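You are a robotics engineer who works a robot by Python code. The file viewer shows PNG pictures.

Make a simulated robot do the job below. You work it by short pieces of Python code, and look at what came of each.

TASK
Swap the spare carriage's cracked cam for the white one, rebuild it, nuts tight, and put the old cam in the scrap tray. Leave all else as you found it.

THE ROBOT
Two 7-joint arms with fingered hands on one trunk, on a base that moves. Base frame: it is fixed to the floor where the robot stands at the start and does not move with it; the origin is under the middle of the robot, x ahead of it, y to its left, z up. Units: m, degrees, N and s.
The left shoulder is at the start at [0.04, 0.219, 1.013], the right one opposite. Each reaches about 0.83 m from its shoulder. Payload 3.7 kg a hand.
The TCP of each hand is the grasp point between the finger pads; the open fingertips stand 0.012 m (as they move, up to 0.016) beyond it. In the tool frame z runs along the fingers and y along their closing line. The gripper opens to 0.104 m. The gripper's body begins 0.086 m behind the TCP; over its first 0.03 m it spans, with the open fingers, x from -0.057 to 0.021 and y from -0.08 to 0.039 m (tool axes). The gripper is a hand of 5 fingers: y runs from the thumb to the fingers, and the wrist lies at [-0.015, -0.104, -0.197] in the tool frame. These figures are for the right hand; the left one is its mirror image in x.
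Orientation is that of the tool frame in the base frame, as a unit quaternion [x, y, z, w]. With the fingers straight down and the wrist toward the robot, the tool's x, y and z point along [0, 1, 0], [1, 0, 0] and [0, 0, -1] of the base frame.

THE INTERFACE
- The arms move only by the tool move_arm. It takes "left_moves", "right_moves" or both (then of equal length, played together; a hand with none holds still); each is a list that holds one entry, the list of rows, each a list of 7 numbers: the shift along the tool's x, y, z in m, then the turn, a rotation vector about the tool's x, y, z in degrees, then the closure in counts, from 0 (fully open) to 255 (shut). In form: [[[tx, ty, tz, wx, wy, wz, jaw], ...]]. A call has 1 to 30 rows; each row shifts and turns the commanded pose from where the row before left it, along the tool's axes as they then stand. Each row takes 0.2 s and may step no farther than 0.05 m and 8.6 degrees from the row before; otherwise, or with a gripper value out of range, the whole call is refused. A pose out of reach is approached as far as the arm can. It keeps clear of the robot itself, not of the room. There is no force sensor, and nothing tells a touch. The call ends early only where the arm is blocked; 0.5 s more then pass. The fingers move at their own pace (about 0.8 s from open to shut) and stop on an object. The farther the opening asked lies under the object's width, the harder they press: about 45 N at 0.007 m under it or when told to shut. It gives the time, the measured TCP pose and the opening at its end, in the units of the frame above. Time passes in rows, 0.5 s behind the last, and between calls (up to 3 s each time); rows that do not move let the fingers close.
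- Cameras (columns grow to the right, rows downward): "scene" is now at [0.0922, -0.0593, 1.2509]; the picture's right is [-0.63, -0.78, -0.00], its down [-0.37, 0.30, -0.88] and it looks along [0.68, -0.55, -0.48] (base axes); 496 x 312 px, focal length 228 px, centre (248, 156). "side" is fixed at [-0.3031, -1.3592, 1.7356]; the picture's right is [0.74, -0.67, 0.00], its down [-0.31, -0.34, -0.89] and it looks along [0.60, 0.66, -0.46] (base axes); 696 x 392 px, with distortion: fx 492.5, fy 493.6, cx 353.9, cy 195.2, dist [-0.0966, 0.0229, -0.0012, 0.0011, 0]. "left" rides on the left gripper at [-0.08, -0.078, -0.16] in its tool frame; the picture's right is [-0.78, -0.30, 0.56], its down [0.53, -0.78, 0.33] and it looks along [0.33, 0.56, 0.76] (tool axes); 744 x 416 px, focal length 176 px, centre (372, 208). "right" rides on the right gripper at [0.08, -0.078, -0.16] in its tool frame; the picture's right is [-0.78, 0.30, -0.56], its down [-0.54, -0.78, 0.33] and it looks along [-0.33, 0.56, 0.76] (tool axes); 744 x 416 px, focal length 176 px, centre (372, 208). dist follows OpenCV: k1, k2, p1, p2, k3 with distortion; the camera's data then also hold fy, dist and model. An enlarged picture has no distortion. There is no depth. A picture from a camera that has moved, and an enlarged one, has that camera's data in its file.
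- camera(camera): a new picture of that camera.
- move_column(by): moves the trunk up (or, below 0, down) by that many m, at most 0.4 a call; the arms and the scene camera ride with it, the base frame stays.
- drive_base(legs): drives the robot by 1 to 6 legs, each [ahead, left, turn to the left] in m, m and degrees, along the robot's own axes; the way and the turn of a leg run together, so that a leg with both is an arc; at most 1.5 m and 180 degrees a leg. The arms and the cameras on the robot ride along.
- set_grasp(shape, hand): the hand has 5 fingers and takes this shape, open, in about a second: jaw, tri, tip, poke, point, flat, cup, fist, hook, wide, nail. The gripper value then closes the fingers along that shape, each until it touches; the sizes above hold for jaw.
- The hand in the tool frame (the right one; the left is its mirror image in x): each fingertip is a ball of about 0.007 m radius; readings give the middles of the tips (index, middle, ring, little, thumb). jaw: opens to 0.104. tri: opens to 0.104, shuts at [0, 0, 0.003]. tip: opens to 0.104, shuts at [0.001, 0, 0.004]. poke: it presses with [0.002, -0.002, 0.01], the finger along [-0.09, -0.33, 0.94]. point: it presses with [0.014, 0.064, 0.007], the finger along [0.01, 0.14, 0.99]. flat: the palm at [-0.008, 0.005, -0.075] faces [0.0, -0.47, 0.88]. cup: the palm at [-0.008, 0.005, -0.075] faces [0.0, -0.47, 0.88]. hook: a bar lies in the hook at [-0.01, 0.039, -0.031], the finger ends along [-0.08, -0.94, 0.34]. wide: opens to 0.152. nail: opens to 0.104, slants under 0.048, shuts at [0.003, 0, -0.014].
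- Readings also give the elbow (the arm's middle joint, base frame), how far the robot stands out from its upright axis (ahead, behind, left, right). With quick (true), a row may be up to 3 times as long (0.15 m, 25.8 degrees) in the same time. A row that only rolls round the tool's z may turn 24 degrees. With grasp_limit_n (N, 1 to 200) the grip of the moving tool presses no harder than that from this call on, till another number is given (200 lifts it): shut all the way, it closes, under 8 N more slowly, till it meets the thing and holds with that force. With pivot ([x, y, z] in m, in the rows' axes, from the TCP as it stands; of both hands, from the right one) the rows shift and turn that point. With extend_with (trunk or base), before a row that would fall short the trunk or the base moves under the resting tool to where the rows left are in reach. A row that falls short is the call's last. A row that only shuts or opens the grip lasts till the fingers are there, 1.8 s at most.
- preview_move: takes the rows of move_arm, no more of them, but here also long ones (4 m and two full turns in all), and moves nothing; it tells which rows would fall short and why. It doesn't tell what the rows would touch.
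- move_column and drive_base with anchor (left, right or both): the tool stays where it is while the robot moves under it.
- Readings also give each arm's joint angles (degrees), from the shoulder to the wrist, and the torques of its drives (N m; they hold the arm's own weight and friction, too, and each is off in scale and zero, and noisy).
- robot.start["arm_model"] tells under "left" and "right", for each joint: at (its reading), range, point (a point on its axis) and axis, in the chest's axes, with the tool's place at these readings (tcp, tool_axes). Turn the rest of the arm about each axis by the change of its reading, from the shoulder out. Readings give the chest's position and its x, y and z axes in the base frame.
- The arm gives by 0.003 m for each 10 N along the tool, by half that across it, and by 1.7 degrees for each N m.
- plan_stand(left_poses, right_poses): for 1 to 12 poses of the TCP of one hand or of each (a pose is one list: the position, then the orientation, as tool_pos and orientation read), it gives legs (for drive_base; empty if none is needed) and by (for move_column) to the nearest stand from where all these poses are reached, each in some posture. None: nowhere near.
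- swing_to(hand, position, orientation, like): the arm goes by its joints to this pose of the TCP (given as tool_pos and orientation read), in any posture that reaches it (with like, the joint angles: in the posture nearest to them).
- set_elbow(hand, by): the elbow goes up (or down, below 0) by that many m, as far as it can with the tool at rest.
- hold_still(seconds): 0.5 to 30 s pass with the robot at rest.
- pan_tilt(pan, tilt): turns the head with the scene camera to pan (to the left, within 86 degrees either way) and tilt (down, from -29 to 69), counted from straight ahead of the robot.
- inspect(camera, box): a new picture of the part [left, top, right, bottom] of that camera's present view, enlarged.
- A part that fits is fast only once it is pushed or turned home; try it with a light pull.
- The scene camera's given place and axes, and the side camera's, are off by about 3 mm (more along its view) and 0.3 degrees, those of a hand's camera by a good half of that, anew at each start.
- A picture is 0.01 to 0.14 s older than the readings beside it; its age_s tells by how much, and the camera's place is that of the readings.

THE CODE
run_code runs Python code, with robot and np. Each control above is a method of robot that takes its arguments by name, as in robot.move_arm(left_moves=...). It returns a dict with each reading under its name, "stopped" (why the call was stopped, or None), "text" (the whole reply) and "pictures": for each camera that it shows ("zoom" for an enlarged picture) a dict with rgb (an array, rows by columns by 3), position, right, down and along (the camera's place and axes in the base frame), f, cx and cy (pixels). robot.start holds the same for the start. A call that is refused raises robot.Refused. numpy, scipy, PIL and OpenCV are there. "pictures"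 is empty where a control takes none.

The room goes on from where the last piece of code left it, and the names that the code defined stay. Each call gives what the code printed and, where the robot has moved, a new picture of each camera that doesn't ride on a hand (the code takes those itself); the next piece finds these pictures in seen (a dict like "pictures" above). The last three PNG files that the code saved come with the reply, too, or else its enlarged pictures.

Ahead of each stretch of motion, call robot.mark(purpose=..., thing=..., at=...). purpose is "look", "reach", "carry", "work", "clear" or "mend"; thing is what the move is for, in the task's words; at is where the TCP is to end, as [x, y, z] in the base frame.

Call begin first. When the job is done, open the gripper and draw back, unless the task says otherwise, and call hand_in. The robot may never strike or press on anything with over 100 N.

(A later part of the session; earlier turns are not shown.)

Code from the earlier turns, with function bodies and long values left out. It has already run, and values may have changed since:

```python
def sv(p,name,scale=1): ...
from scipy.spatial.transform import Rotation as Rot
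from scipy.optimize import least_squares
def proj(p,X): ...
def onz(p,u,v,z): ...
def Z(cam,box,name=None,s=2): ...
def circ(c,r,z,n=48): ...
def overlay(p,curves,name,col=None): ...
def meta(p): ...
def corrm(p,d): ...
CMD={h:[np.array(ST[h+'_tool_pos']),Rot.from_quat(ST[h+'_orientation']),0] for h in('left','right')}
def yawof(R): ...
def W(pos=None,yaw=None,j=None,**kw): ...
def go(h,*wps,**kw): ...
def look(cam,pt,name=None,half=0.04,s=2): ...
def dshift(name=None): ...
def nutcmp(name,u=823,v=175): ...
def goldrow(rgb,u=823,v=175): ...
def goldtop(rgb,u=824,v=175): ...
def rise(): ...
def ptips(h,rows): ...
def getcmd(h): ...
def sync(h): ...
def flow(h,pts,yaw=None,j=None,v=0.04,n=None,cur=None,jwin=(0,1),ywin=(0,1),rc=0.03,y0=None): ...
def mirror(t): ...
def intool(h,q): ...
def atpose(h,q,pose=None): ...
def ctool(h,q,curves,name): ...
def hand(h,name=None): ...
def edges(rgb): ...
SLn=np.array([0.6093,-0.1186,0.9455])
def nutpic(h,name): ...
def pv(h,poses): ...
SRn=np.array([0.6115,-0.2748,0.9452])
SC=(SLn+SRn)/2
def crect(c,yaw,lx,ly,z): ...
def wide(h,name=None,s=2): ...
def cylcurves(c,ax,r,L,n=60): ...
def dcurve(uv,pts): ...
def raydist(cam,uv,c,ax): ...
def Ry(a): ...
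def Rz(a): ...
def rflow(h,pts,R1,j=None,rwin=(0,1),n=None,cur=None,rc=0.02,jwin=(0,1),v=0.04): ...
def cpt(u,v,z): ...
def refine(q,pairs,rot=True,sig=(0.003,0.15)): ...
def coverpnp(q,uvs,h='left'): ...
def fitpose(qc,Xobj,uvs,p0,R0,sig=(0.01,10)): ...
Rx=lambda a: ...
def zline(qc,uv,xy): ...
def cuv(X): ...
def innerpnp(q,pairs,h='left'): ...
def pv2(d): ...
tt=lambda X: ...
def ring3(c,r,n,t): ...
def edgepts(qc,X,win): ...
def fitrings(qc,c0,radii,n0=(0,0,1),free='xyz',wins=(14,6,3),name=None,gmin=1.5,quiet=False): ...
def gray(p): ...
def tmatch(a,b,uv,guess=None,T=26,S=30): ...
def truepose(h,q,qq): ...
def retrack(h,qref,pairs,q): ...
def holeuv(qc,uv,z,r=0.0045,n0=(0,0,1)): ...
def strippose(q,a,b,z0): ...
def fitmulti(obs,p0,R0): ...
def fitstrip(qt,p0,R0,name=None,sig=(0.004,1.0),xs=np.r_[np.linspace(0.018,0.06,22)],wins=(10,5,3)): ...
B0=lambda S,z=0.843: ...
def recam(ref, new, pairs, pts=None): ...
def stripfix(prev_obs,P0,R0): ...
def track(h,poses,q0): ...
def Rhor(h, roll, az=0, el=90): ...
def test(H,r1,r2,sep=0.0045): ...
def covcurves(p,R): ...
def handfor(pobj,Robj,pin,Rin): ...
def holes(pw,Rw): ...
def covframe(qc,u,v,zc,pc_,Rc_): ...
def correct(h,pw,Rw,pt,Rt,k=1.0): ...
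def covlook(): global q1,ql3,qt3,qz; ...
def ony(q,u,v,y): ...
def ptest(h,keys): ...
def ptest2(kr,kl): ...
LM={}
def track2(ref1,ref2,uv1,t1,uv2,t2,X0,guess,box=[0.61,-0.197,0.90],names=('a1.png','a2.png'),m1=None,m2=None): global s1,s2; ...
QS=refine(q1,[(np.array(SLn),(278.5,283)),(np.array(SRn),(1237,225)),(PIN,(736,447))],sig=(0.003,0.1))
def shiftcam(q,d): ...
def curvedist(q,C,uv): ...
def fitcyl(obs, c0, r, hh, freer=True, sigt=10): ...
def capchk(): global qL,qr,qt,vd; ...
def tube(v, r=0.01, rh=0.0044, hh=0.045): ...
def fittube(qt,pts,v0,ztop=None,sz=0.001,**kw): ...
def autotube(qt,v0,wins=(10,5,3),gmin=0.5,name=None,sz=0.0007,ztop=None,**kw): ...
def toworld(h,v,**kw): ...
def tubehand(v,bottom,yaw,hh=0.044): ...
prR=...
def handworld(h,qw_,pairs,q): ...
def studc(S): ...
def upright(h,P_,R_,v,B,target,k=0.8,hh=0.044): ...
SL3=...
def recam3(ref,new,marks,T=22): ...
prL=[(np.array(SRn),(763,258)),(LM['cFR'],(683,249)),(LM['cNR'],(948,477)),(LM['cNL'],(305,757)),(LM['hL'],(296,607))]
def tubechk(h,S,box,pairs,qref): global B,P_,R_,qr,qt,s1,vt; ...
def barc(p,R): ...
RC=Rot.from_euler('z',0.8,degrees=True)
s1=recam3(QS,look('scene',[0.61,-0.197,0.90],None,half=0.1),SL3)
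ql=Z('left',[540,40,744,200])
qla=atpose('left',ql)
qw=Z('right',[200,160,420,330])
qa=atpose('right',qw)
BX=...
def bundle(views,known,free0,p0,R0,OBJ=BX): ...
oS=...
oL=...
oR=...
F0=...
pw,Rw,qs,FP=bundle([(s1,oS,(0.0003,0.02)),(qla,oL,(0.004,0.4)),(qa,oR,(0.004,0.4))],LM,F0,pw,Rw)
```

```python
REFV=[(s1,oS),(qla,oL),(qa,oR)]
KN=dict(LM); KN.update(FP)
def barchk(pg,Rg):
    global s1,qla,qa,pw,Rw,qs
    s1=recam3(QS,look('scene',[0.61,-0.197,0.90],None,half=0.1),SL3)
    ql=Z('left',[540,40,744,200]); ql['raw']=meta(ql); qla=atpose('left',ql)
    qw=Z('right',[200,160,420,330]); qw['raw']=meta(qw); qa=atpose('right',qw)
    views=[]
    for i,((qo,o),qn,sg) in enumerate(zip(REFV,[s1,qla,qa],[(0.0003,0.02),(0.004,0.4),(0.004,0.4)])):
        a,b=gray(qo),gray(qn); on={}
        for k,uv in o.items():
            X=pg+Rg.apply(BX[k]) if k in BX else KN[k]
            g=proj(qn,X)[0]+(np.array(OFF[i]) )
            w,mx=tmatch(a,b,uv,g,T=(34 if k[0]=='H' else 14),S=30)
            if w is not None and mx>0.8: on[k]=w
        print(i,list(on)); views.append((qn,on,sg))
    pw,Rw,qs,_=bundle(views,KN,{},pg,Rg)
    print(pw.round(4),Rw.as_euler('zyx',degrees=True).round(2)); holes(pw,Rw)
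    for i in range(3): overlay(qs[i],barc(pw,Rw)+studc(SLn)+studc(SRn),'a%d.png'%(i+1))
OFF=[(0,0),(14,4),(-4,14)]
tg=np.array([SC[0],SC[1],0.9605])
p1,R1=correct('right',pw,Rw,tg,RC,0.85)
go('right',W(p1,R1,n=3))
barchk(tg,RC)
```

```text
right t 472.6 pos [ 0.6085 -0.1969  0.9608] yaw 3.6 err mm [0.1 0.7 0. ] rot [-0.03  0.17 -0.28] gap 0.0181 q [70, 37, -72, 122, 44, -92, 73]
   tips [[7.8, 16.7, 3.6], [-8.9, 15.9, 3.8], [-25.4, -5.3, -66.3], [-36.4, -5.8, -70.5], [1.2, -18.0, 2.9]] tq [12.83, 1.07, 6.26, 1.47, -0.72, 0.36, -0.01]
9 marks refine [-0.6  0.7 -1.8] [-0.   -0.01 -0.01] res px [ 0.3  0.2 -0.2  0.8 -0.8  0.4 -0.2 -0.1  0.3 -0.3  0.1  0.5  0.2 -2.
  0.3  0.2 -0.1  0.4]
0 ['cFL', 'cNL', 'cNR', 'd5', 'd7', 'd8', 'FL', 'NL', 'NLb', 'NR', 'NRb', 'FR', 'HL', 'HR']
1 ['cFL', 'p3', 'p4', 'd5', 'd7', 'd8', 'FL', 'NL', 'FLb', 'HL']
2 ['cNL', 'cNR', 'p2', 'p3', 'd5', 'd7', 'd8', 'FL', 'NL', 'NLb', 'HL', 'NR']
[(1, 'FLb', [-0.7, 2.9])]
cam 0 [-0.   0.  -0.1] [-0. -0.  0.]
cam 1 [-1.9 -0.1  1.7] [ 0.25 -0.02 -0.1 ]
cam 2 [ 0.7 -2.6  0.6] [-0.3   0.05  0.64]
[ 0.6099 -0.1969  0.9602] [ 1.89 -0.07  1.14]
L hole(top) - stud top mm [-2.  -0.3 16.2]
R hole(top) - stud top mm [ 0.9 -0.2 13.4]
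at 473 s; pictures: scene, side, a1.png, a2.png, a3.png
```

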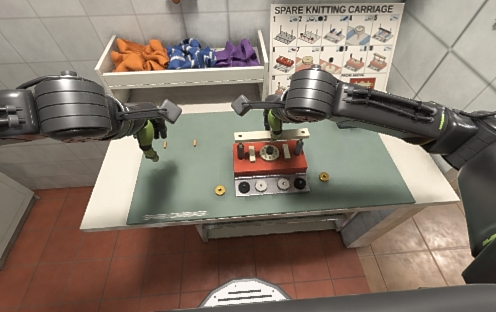

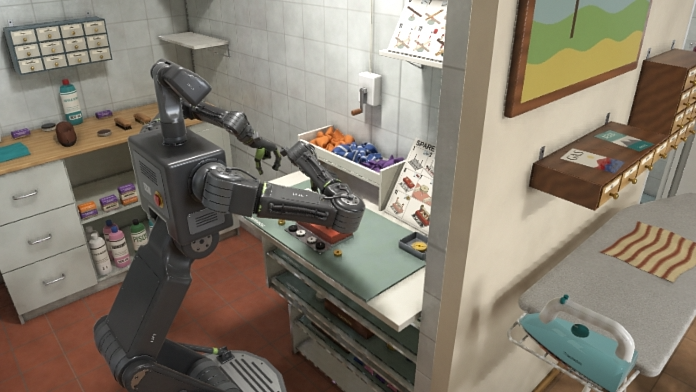

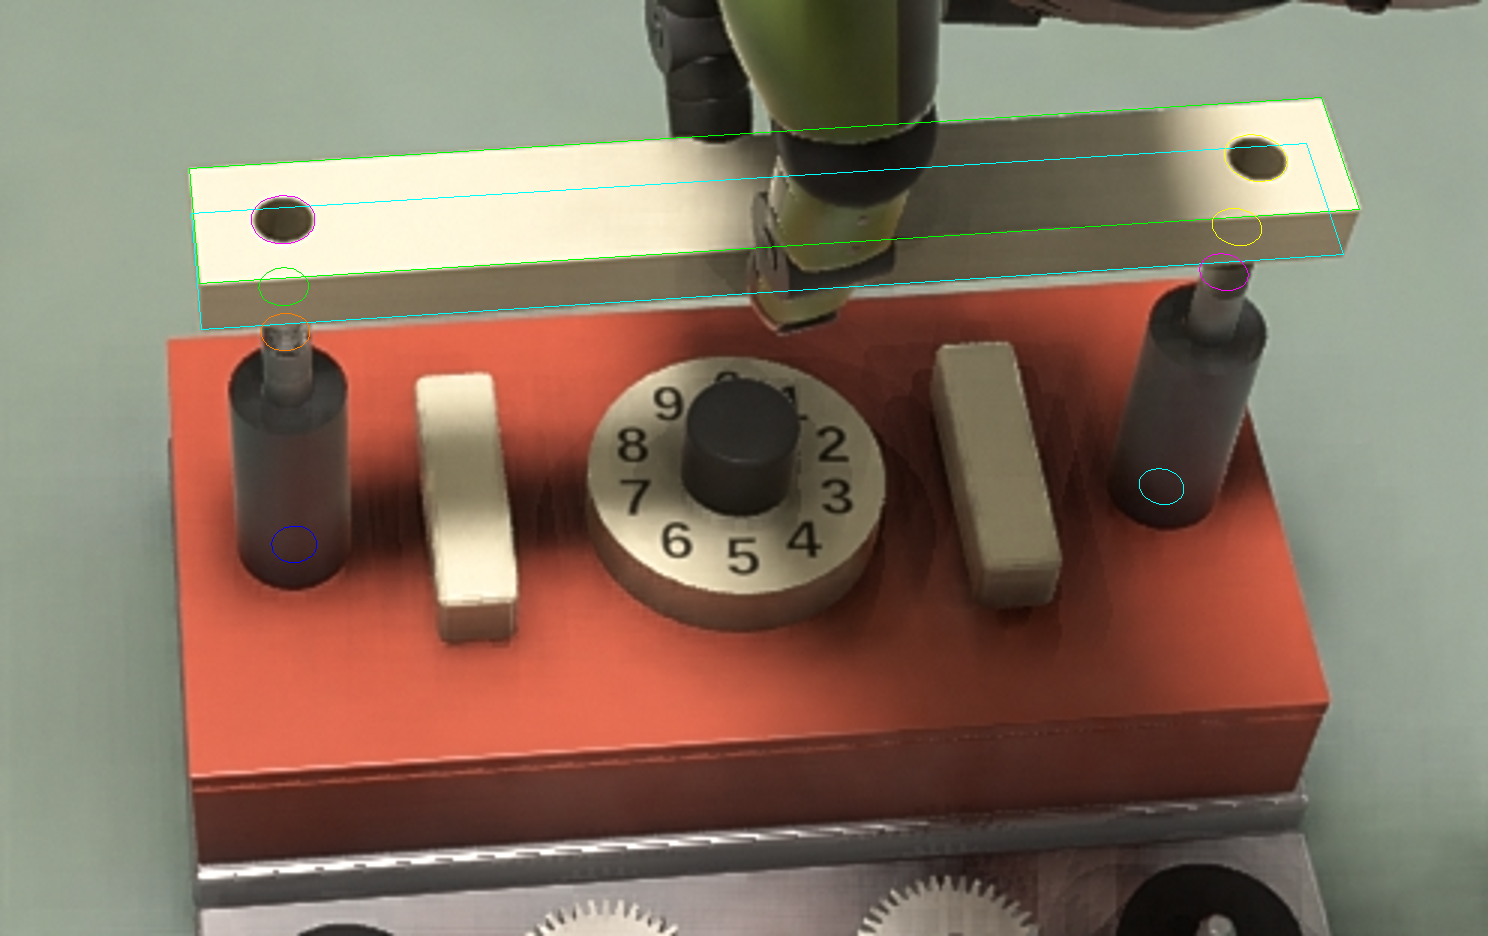

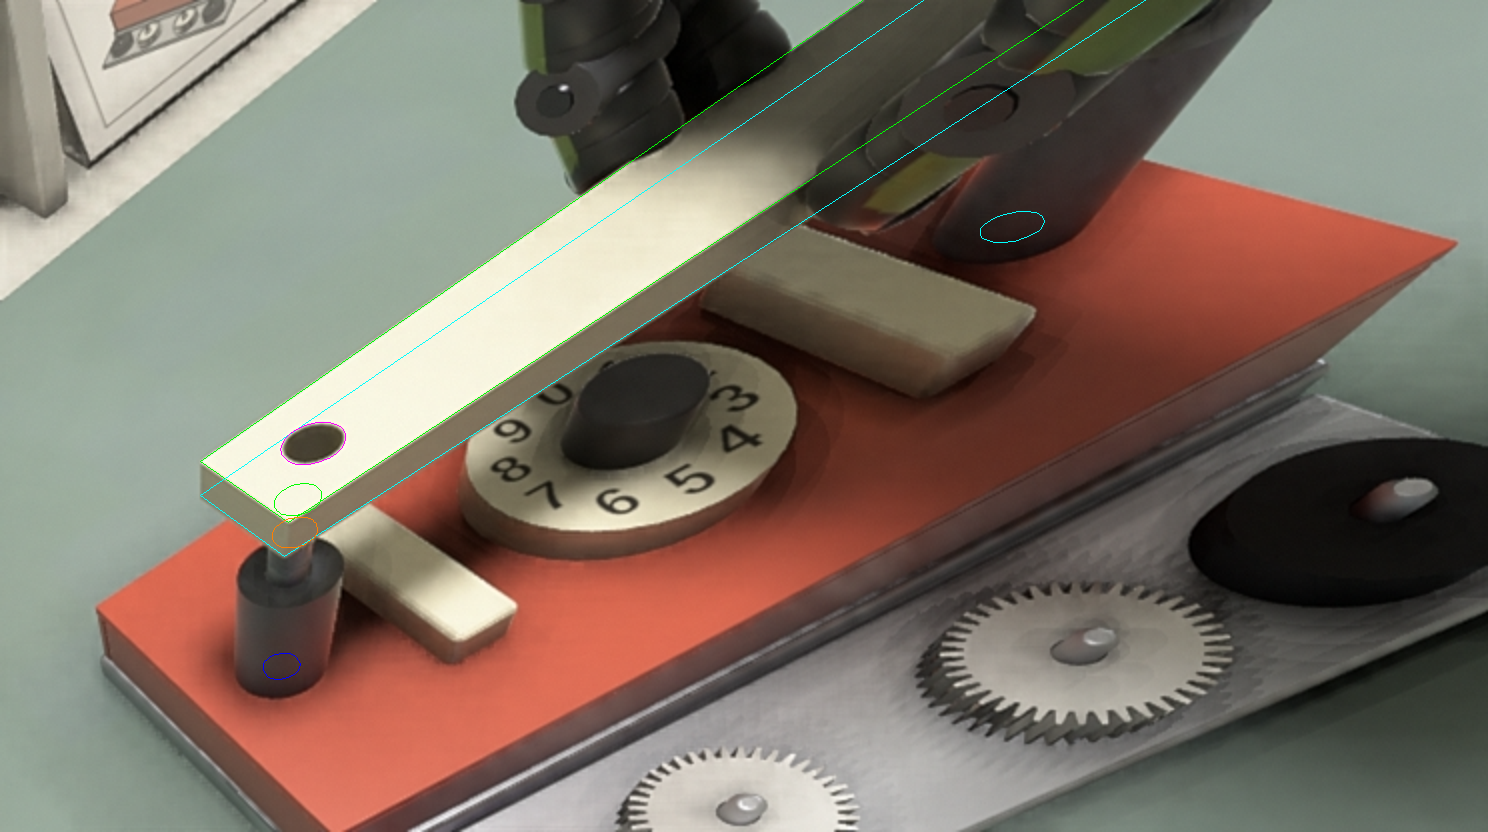

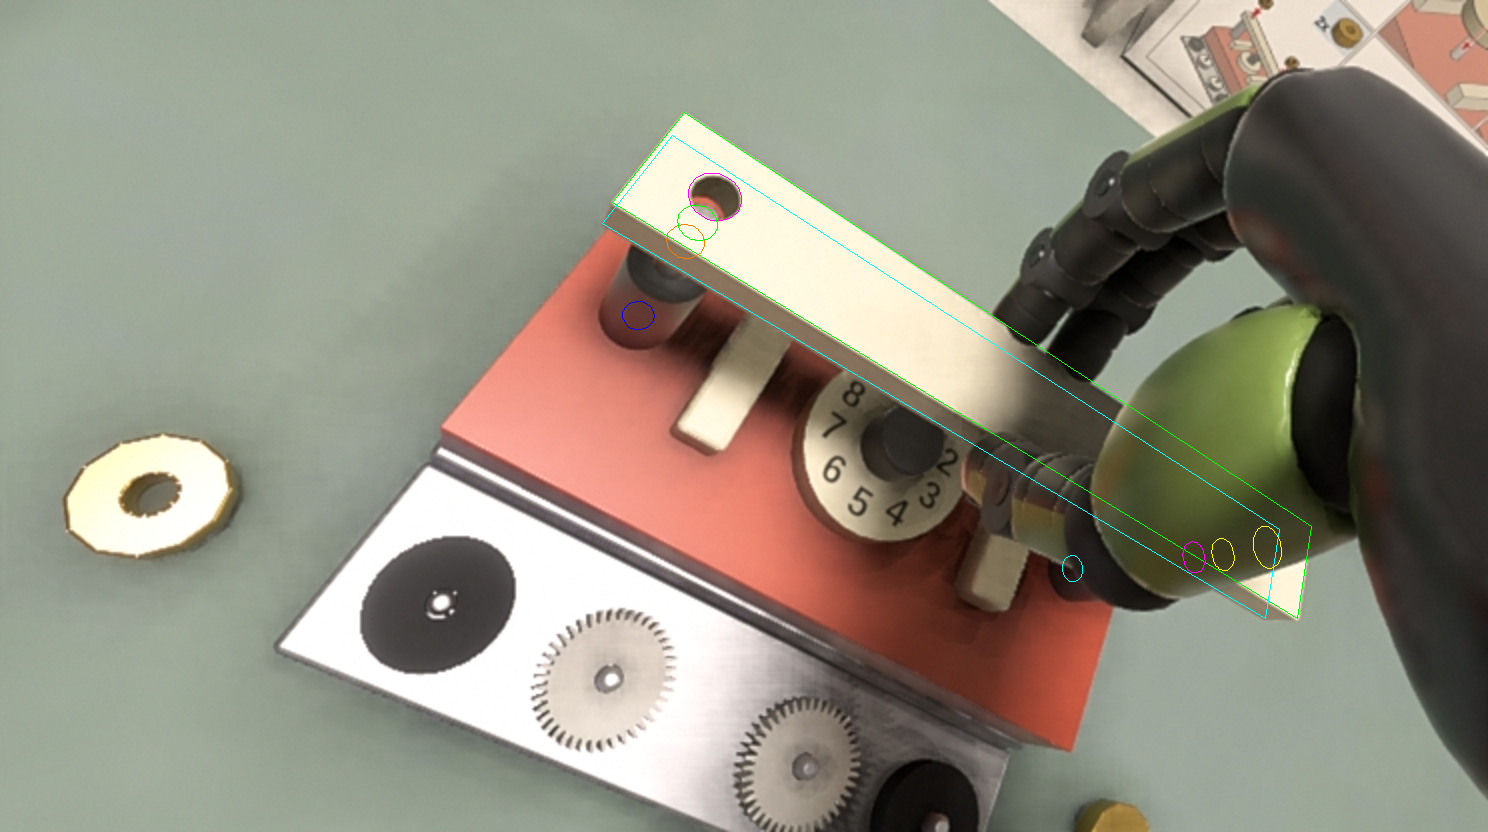

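```python
Rt=Rot.from_rotvec(0.75*(RC*Rw.inv()).as_rotvec())*Rw
tg=np.array([SC[0],SC[1],0.9595])
p1,R1=correct('right',pw,Rw,tg,Rt,0.8)
go('right',W(p1,R1,n=2))
barchk(tg,RC)
```

```text
right t 473.3 pos [ 0.6085 -0.1974  0.9603] yaw 2.8 err mm [-0.3 -0.1  0.2] rot [-0.05 -0.32 -0.35] gap 0.0165 q [71, 37, -72, 122, 43, -94, 74]
   tips [[8.9, 15.3, 4.5], [-8.9, 15.9, 3.8], [-25.4, -5.3, -66.3], [-36.4, -5.8, -70.5], [-1.0, -17.8, 3.1]] tq [13.9, 0.44, 5.96, 1.38, -0.88, 0.14, 0.07]
10 marks refine [-0.5  0.6 -1.7] [-0.01 -0.   -0.01] res px [ 0.2  0.3  0.1  0.8 -0.8  0.4  0.1 -0.5  0.3 -0.4  0.3  0.3 -0.4 -2.6
 -0.2  0.9  0.3  0.3 -0.1  0.5]
0 ['cFL', 'cNL', 'cNR', 'd5', 'd7', 'd8', 'FL', 'NL', 'NLb', 'NR', 'NRb', 'FR', 'HL', 'HR']
1 ['cFL', 'p3', 'p4', 'd5', 'd7', 'd8', 'FL', 'FLb', 'HL']
2 ['cNL', 'cNR', 'p2', 'p3', 'd5', 'd7', 'FL', 'NL', 'HL', 'NR']
[(0, 'NLb', [-2.6, 0.0]), (1, 'FL', [-2.4, -0.3]), (1, 'FLb', [-1.3, 3.7]), (1, 'HL', [2.6, -0.3])]
cam 0 [-0.   0.  -0.2] [-0.   -0.    0.01]
cam 1 [-1.9  1.1  1.9] [ 0.41 -0.02 -0.21]
cam 2 [ 1.5 -1.9  1.2] [-0.26 -0.07  0.57]
[ 0.6098 -0.1979  0.9592] [4.71 0.47 0.58]
L hole(top) - stud top mm [-5.9 -1.4 14.5]
R hole(top) - stud top mm [ 4.7 -0.9 13.1]
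at 473 s; pictures: scene, side, a1.png, a2.png, a3.png
```

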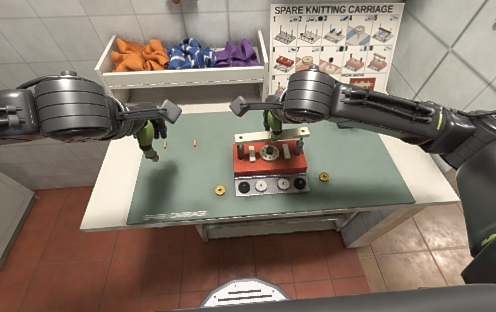

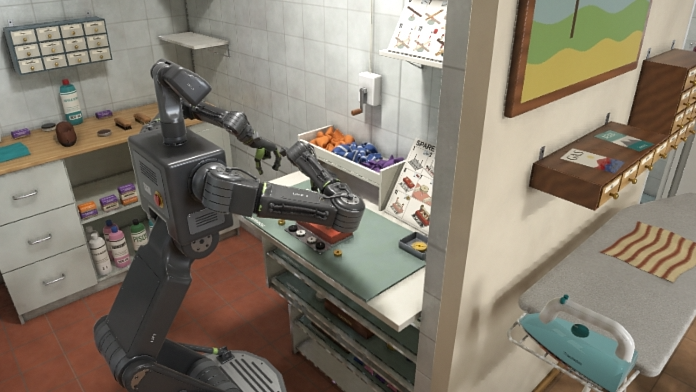

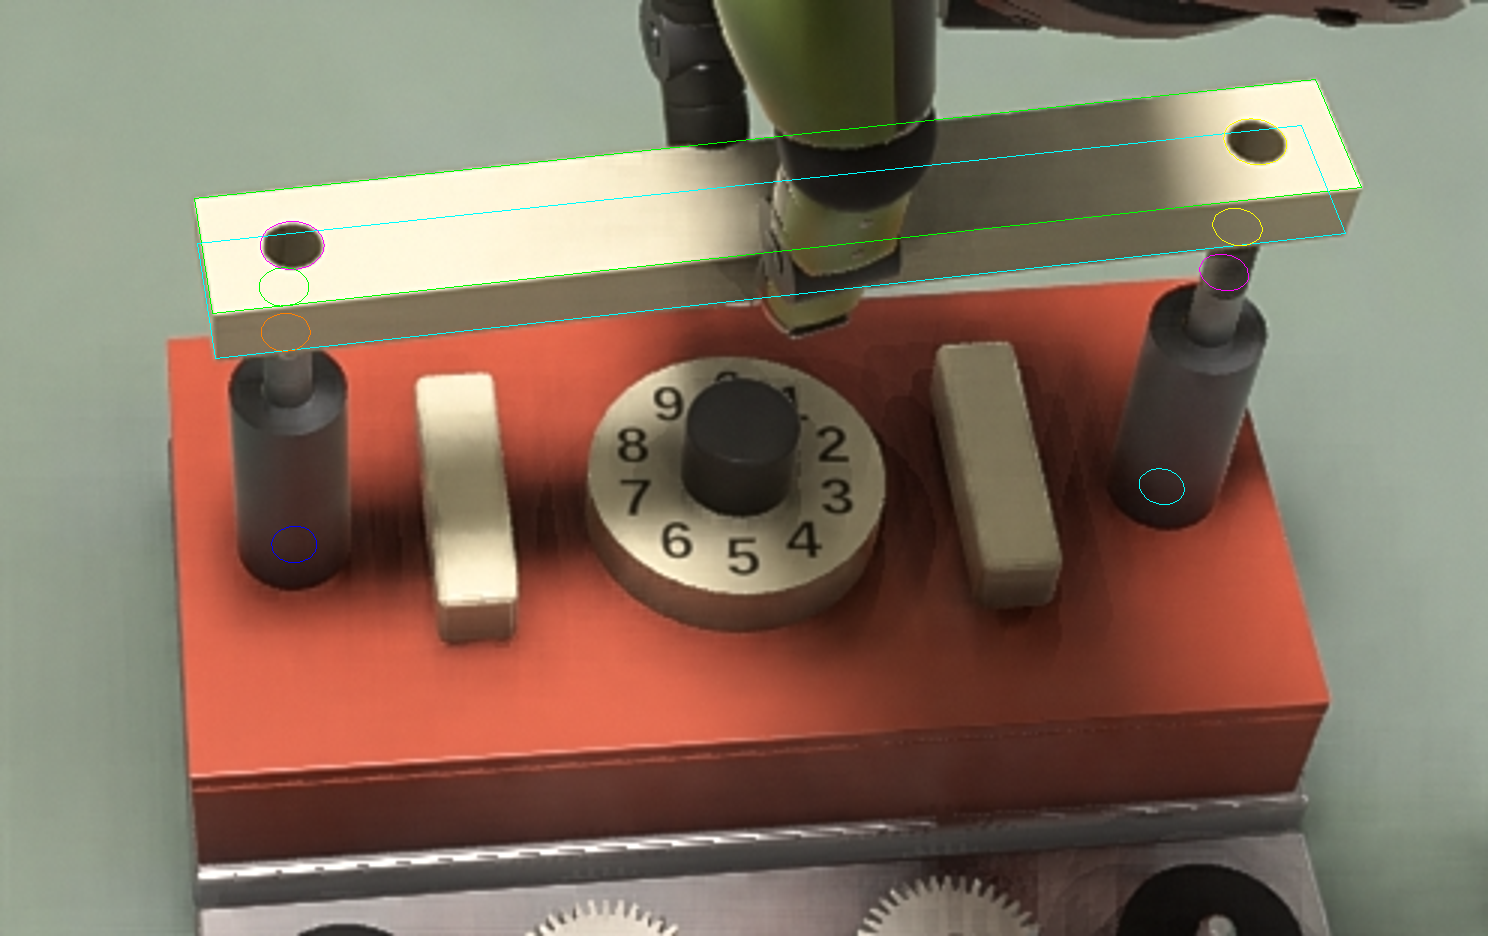

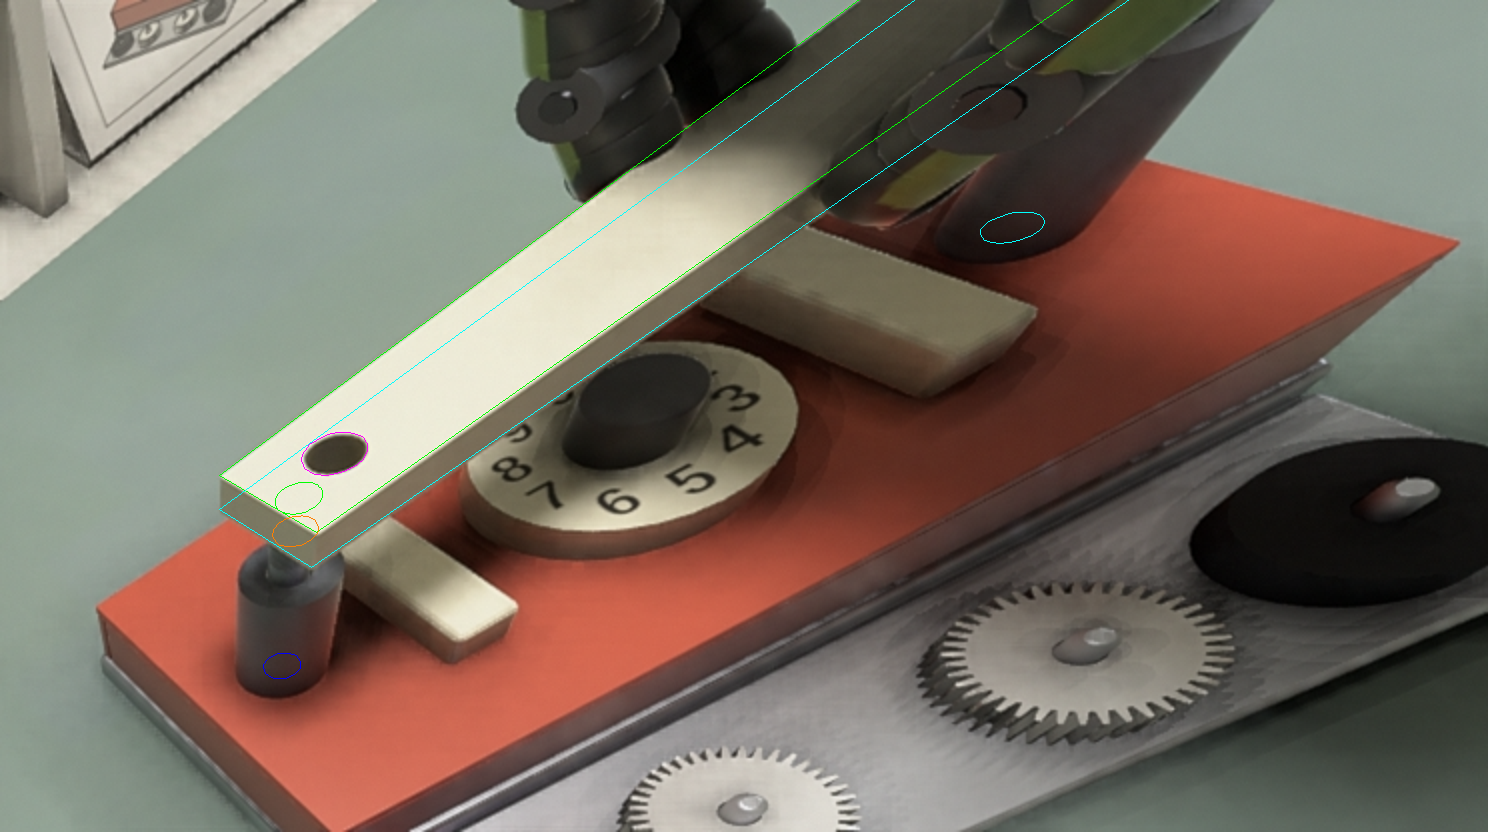

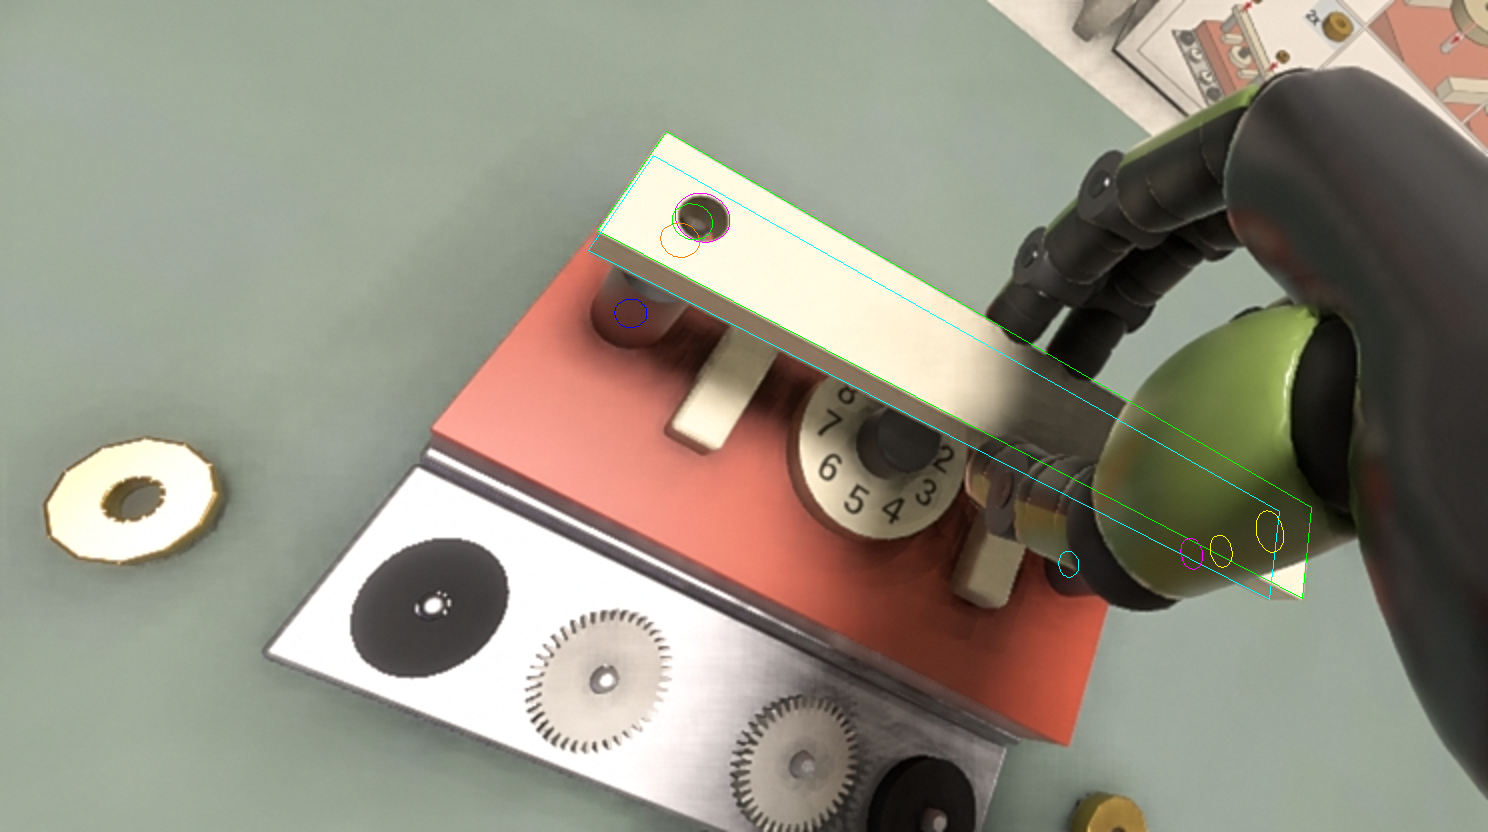

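```python
def barin():
    q=Z('right',[200,160,420,330]); w,mx=tmatch(gray(REFV[2][0]),gray(q),oR['HL'],(708,206),T=34,S=45); return np.round(w,1),round(mx,2)
print(barin())
for i in range(4):
    r=robot.hold_still(seconds=0.5); print(r['time'] if 'time' in r else '',barin())
print(r['text'][:1500])
```

```text
(array([703.2, 218.3], dtype=float32), 0.96)
 (array([700.6, 224.3], dtype=float32), 0.95)
 (array([704.5, 215.4], dtype=float32), 0.97)
 (array([704.5, 215.4], dtype=float32), 0.97)
 (array([709.7, 204.5], dtype=float32), 0.98)
t: 475.4
left_tool_pos: [0.562, 0.0622, 0.9945]
left_orientation: [0.708, 0.707, -0.001, 0.001]
left_finger_gap: 0.045
left_shape: tri
left_fingertips: [[-0.0091, 0.0304, 0.0041], [0.0084, 0.0308, 0.0035], [0.0246, -0.0065, -0.0552], [0.0364, -0.0078, -0.0619], [0.0001, -0.0298, 0.0027]]
left_joint angles: [98.0, 55.3, -95.6, 135.3, 57.1, -81.5, 83.2]
left_joint torques: [11.02, -1.52, 5.88, -1.12, -0.84, 0.12, 0.07]
left_elbow: [0.3789, 0.3619, 1.2029]
right_tool_pos: [0.6084, -0.1974, 0.9604]
right_orientation: [0.69, 0.724, 0.005, 0.003]
right_finger_gap: 0.0176
right_shape: tri
right_fingertips: [[0.0094, 0.0162, 0.0029], [-0.0087, 0.015, 0.0042], [-0.0254, -0.0053, -0.0663], [-0.0364, -0.0058, -0.0705], [0.0011, -0.0177, 0.0029]]
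right_joint angles: [70.7, 36.6, -72.4, 122.1, 42.8, -93.6, 73.9]
right_joint torques: [13.41, 0.87, 5.92, 1.23, -0.82, 0.21, 0.04]
right_elbow: [0.4436, -0.4984, 1.1004]
trunk travel left (down, up): [-0.413, 0.059]
robot x, y, heading: [0.148, -0.111, 0.2]
stands out: [0.515, 0.333, 0.533, 0.462]
chest position: [0.1509, -0.1082, 1.1771]
chest axes: [[1.0, 0.0038, -0.0021], [-0.0038, 1.0, -0.0004], [0.0021, 0.0004, 1.0]]
head pan, tilt: [-4.1, 53.9]
at 475 s; pictures: scene, side, 1206_zoom.png, 1208_zoom.png, 1210_zoom.png
```

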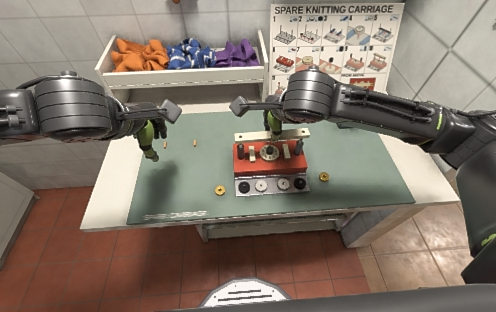

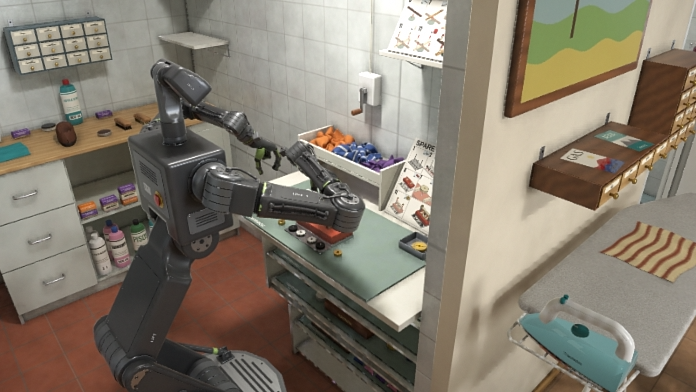

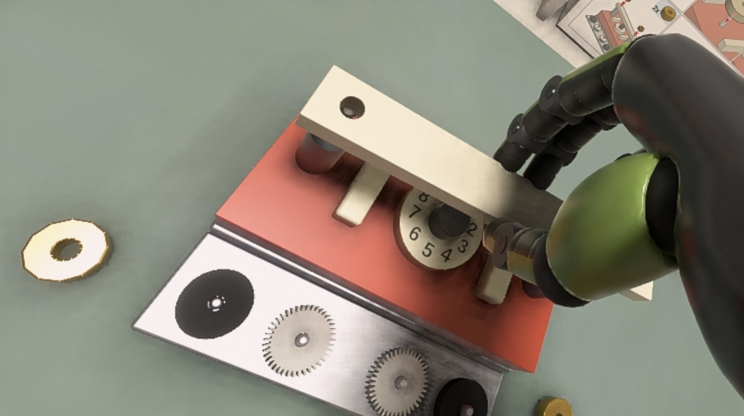

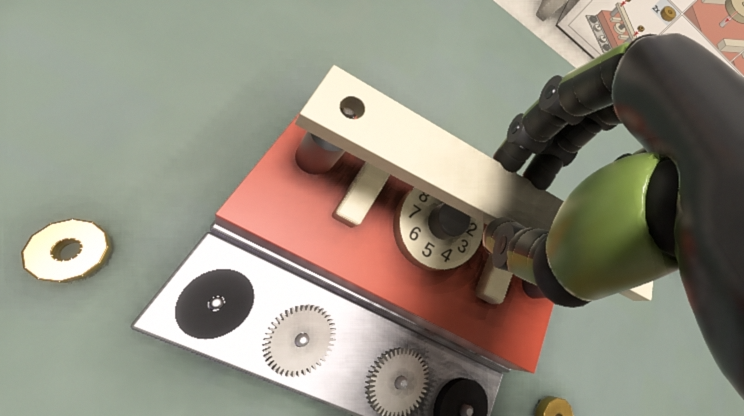

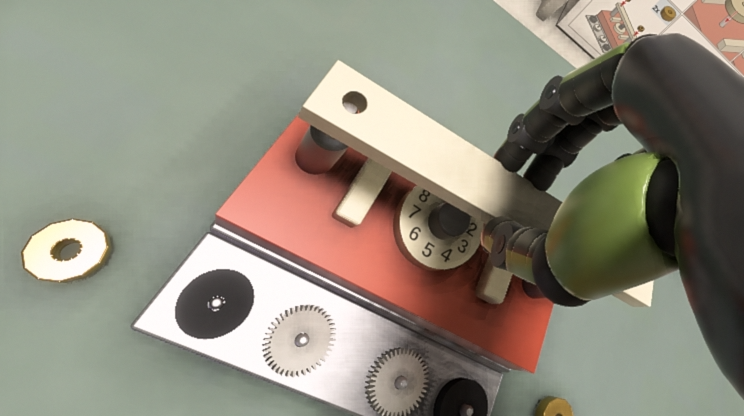

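```python
c=CMD['right'][0].copy(); print(c,yawof(CMD['right'][1]))
R1=Rot.from_euler('zx',[-1.5,-0.3],degrees=True)*CMD['right'][1]
go('right',W(c+[0.0004,0.0007,-0.001],R1,n=1),W(c+[0.0004,0.0007,-0.005],n=2))
barchk(np.array([SC[0],SC[1],0.9555]),RC)
```

```text
[ 0.60882153 -0.19732625  0.9601279 ] 3.1073986497899817
right t 476.5 pos [ 0.6098 -0.1977  0.9562] yaw 1.5 err mm [ 0.6 -1.1  1.1] rot [ 0.24 -0.15 -0.15] gap 0.018 q [70, 36, -73, 122, 42, -94, 75]
   tips [[9.4, 15.1, 4.5], [-8.7, 15.0, 4.2], [-25.4, -5.3, -66.3], [-36.4, -5.8, -70.5], [1.1, -17.7, 2.9]] tq [13.05, 0.25, 5.8, 1.1, -0.84, 0.19, 0.06]
9 marks refine [-0.5  0.7 -1.8] [-0.   -0.   -0.02] res px [ 0.3  0.2  0.2  0.3 -0.6  0.4  0.1 -0.1 -0.1  0.1  0.3  0.7 -0.4 -2.1
  0.4  0.3 -0.1  0.3]
0 ['cFL', 'cNL', 'cNR', 'd5', 'd7', 'd8', 'FL', 'NL', 'NLb', 'NR', 'NRb', 'FR', 'HL', 'HR']
1 ['cFL', 'p3', 'p4', 'd5', 'd7', 'd8', 'FL', 'NL', 'FLb', 'HL']
2 ['cNL', 'cNR', 'p2', 'p3', 'd5', 'd7', 'FL', 'NL', 'NLb', 'HL', 'NR']
[(0, 'NLb', [-2.4, -0.3]), (1, 'FLb', [-0.2, 3.7])]
cam 0 [-0.   0.  -0.1] [-0. -0.  0.]
cam 1 [-2.  -0.4  1.9] [ 0.22  0.02 -0.07]
cam 2 [ 2.2 -1.1  0.7] [ 0.02 -0.09  0.6 ]
[ 0.6103 -0.1968  0.955 ] [0.78 0.31 0.63]
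L hole(top) - stud top mm [-0.  -0.1 10.3]
R hole(top) - stud top mm [-0.1 -0.1  8.9]
at 477 s; pictures: scene, side, a1.png, a2.png, a3.png
```

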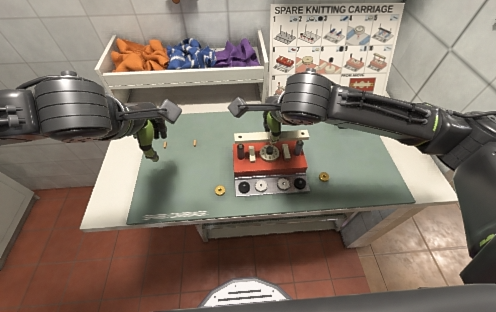

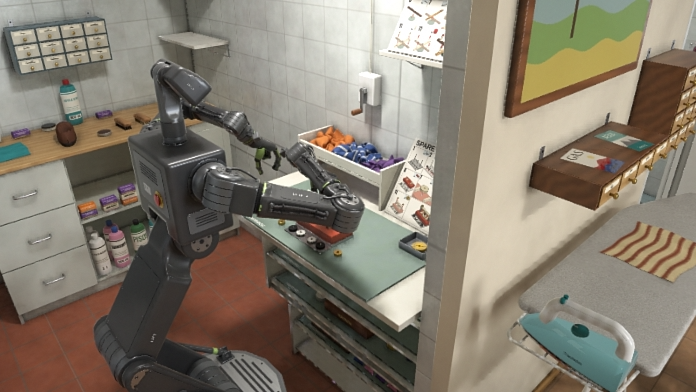

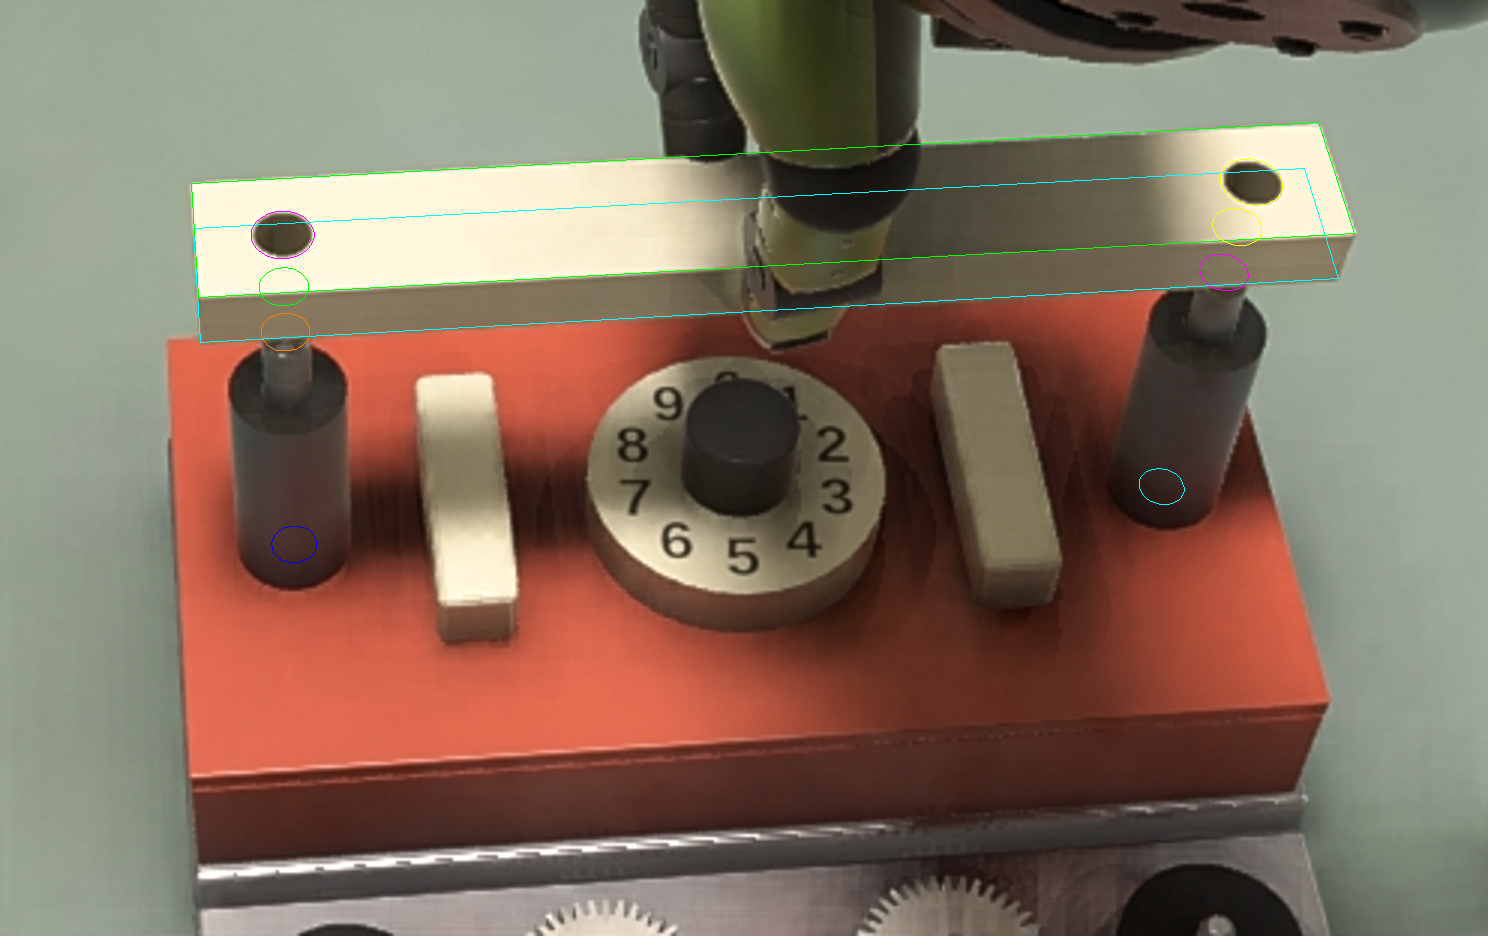

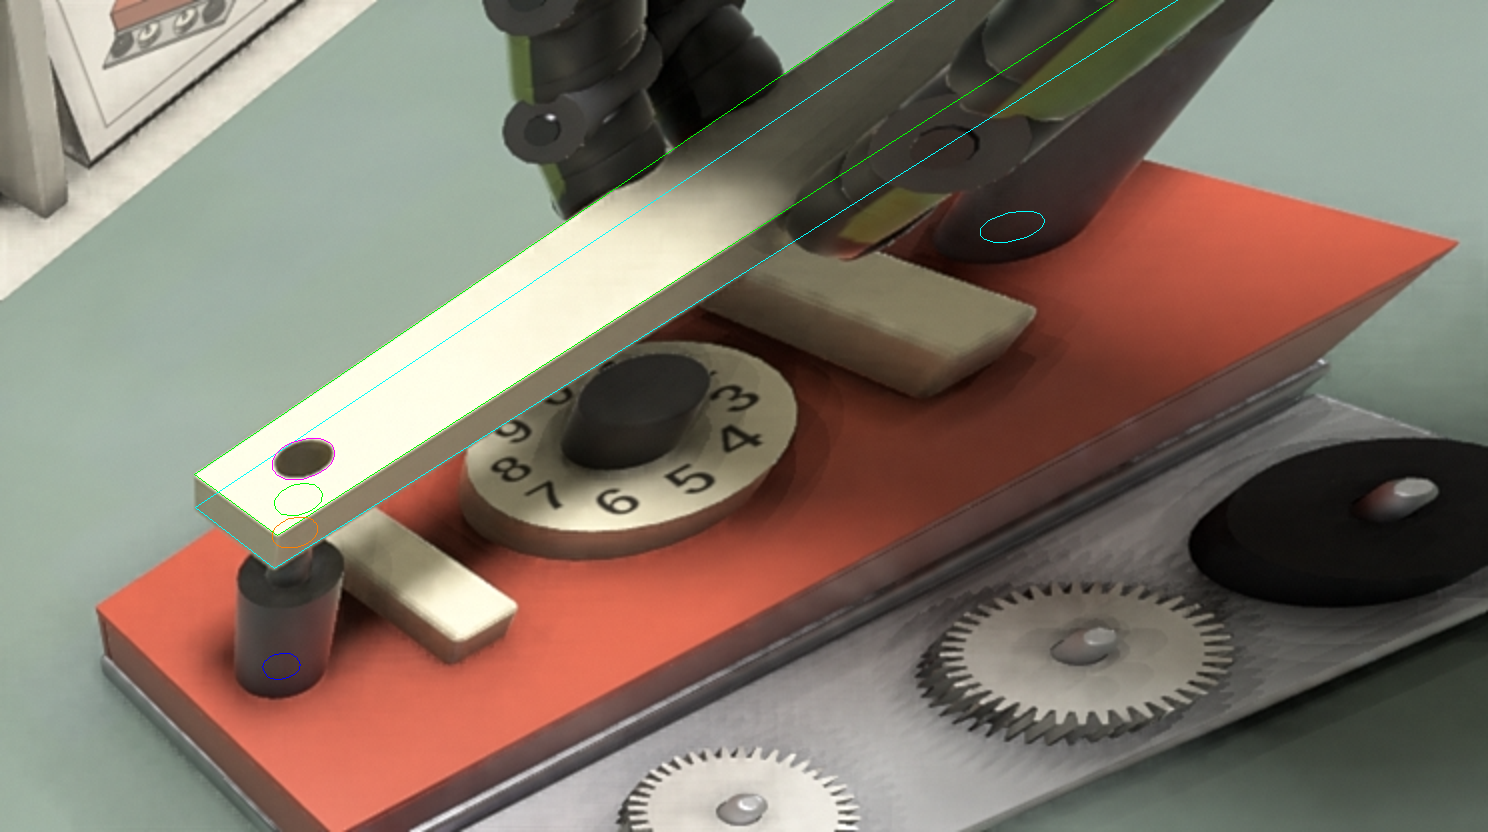

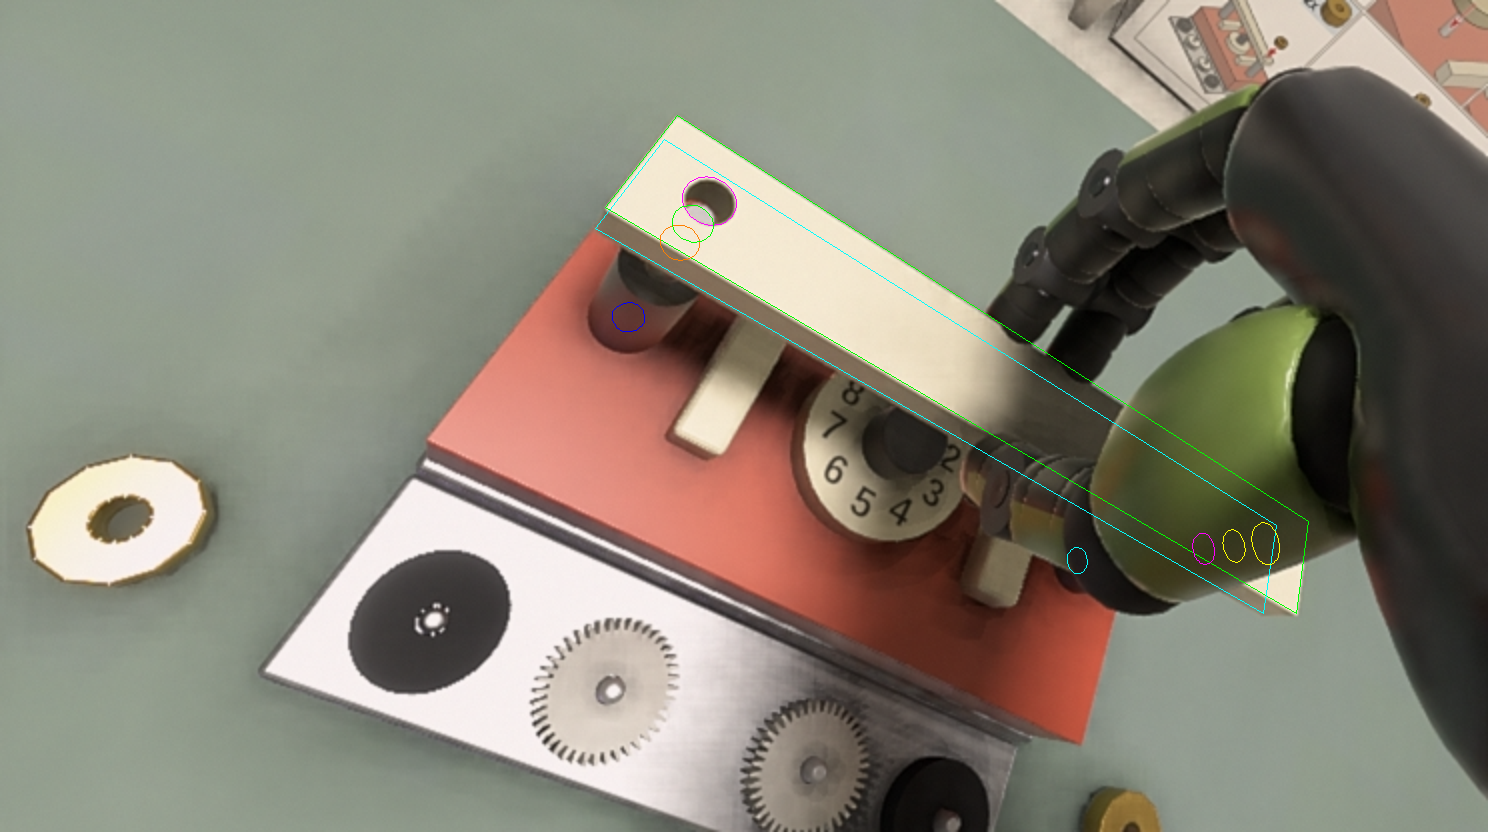

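```python
c=CMD['right'][0].copy()
R1=Rot.from_euler('x',-0.4,degrees=True)*CMD['right'][1]
go('right',W(c+[0,0,-0.008],R1,n=2),W(c+[0,0,-0.024],n=4))
barchk(np.array([SC[0],SC[1],0.931]),RC)
```

```text
right t 478.0 pos [ 0.6093 -0.1975  0.9353] yaw 1.3 err mm [ 0.1 -0.9  4.2] rot [ 0.24 -0.24 -0.31] gap 0.0191 q [70, 36, -76, 121, 40, -92, 76]
   tips [[9.4, 15.1, 4.5], [-8.7, 15.0, 4.2], [-25.4, -5.3, -66.3], [-36.4, -5.8, -70.5], [0.1, -18.3, 2.8]] tq [10.65, 0.64, 3.86, 1.53, 0.1, 0.29, 0.04]
11 marks refine [-0.8  0.8 -1.4] [-0.01 -0.   -0.02] res px [ 0.3 -0.7  0.3  0.5  0.8  0.4 -0.1  0.1  0.2 -0.1  0.3 -0.2 -1.7  1.7
 -0.5 -3.  -0.3  0.9  0.6  0.2  0.   0.3]
0 ['cFL', 'cNL', 'cNR', 'd5', 'd7', 'd8', 'NR', 'NRb', 'FR']
1 ['cFL', 'p3', 'p4', 'd5', 'd7', 'FL', 'NL', 'HL']
2 ['cNL', 'cNR', 'p2', 'p3', 'd5', 'd7', 'FL', 'NL', 'NLb', 'NR']
[(2, 'NLb', [-25.4, -47.1])]
cam 0 [ 0.  -0.  -0.1] [0. 0. 0.]
cam 1 [-1.7 -0.9  0.9] [ 0.16 -0.13 -0.02]
cam 2 [ 3.  -3.  -0.9] [-0.24  0.05  0.56]
[ 0.6103 -0.1973  0.9348] [0.63 0.87 4.24]
L hole(top) - stud top mm [ 0.1 -0.8 -5. ]
R hole(top) - stud top mm [ -0.3  -0.4 -16.2]
at 478 s; pictures: scene, side, a1.png, a2.png, a3.png
```

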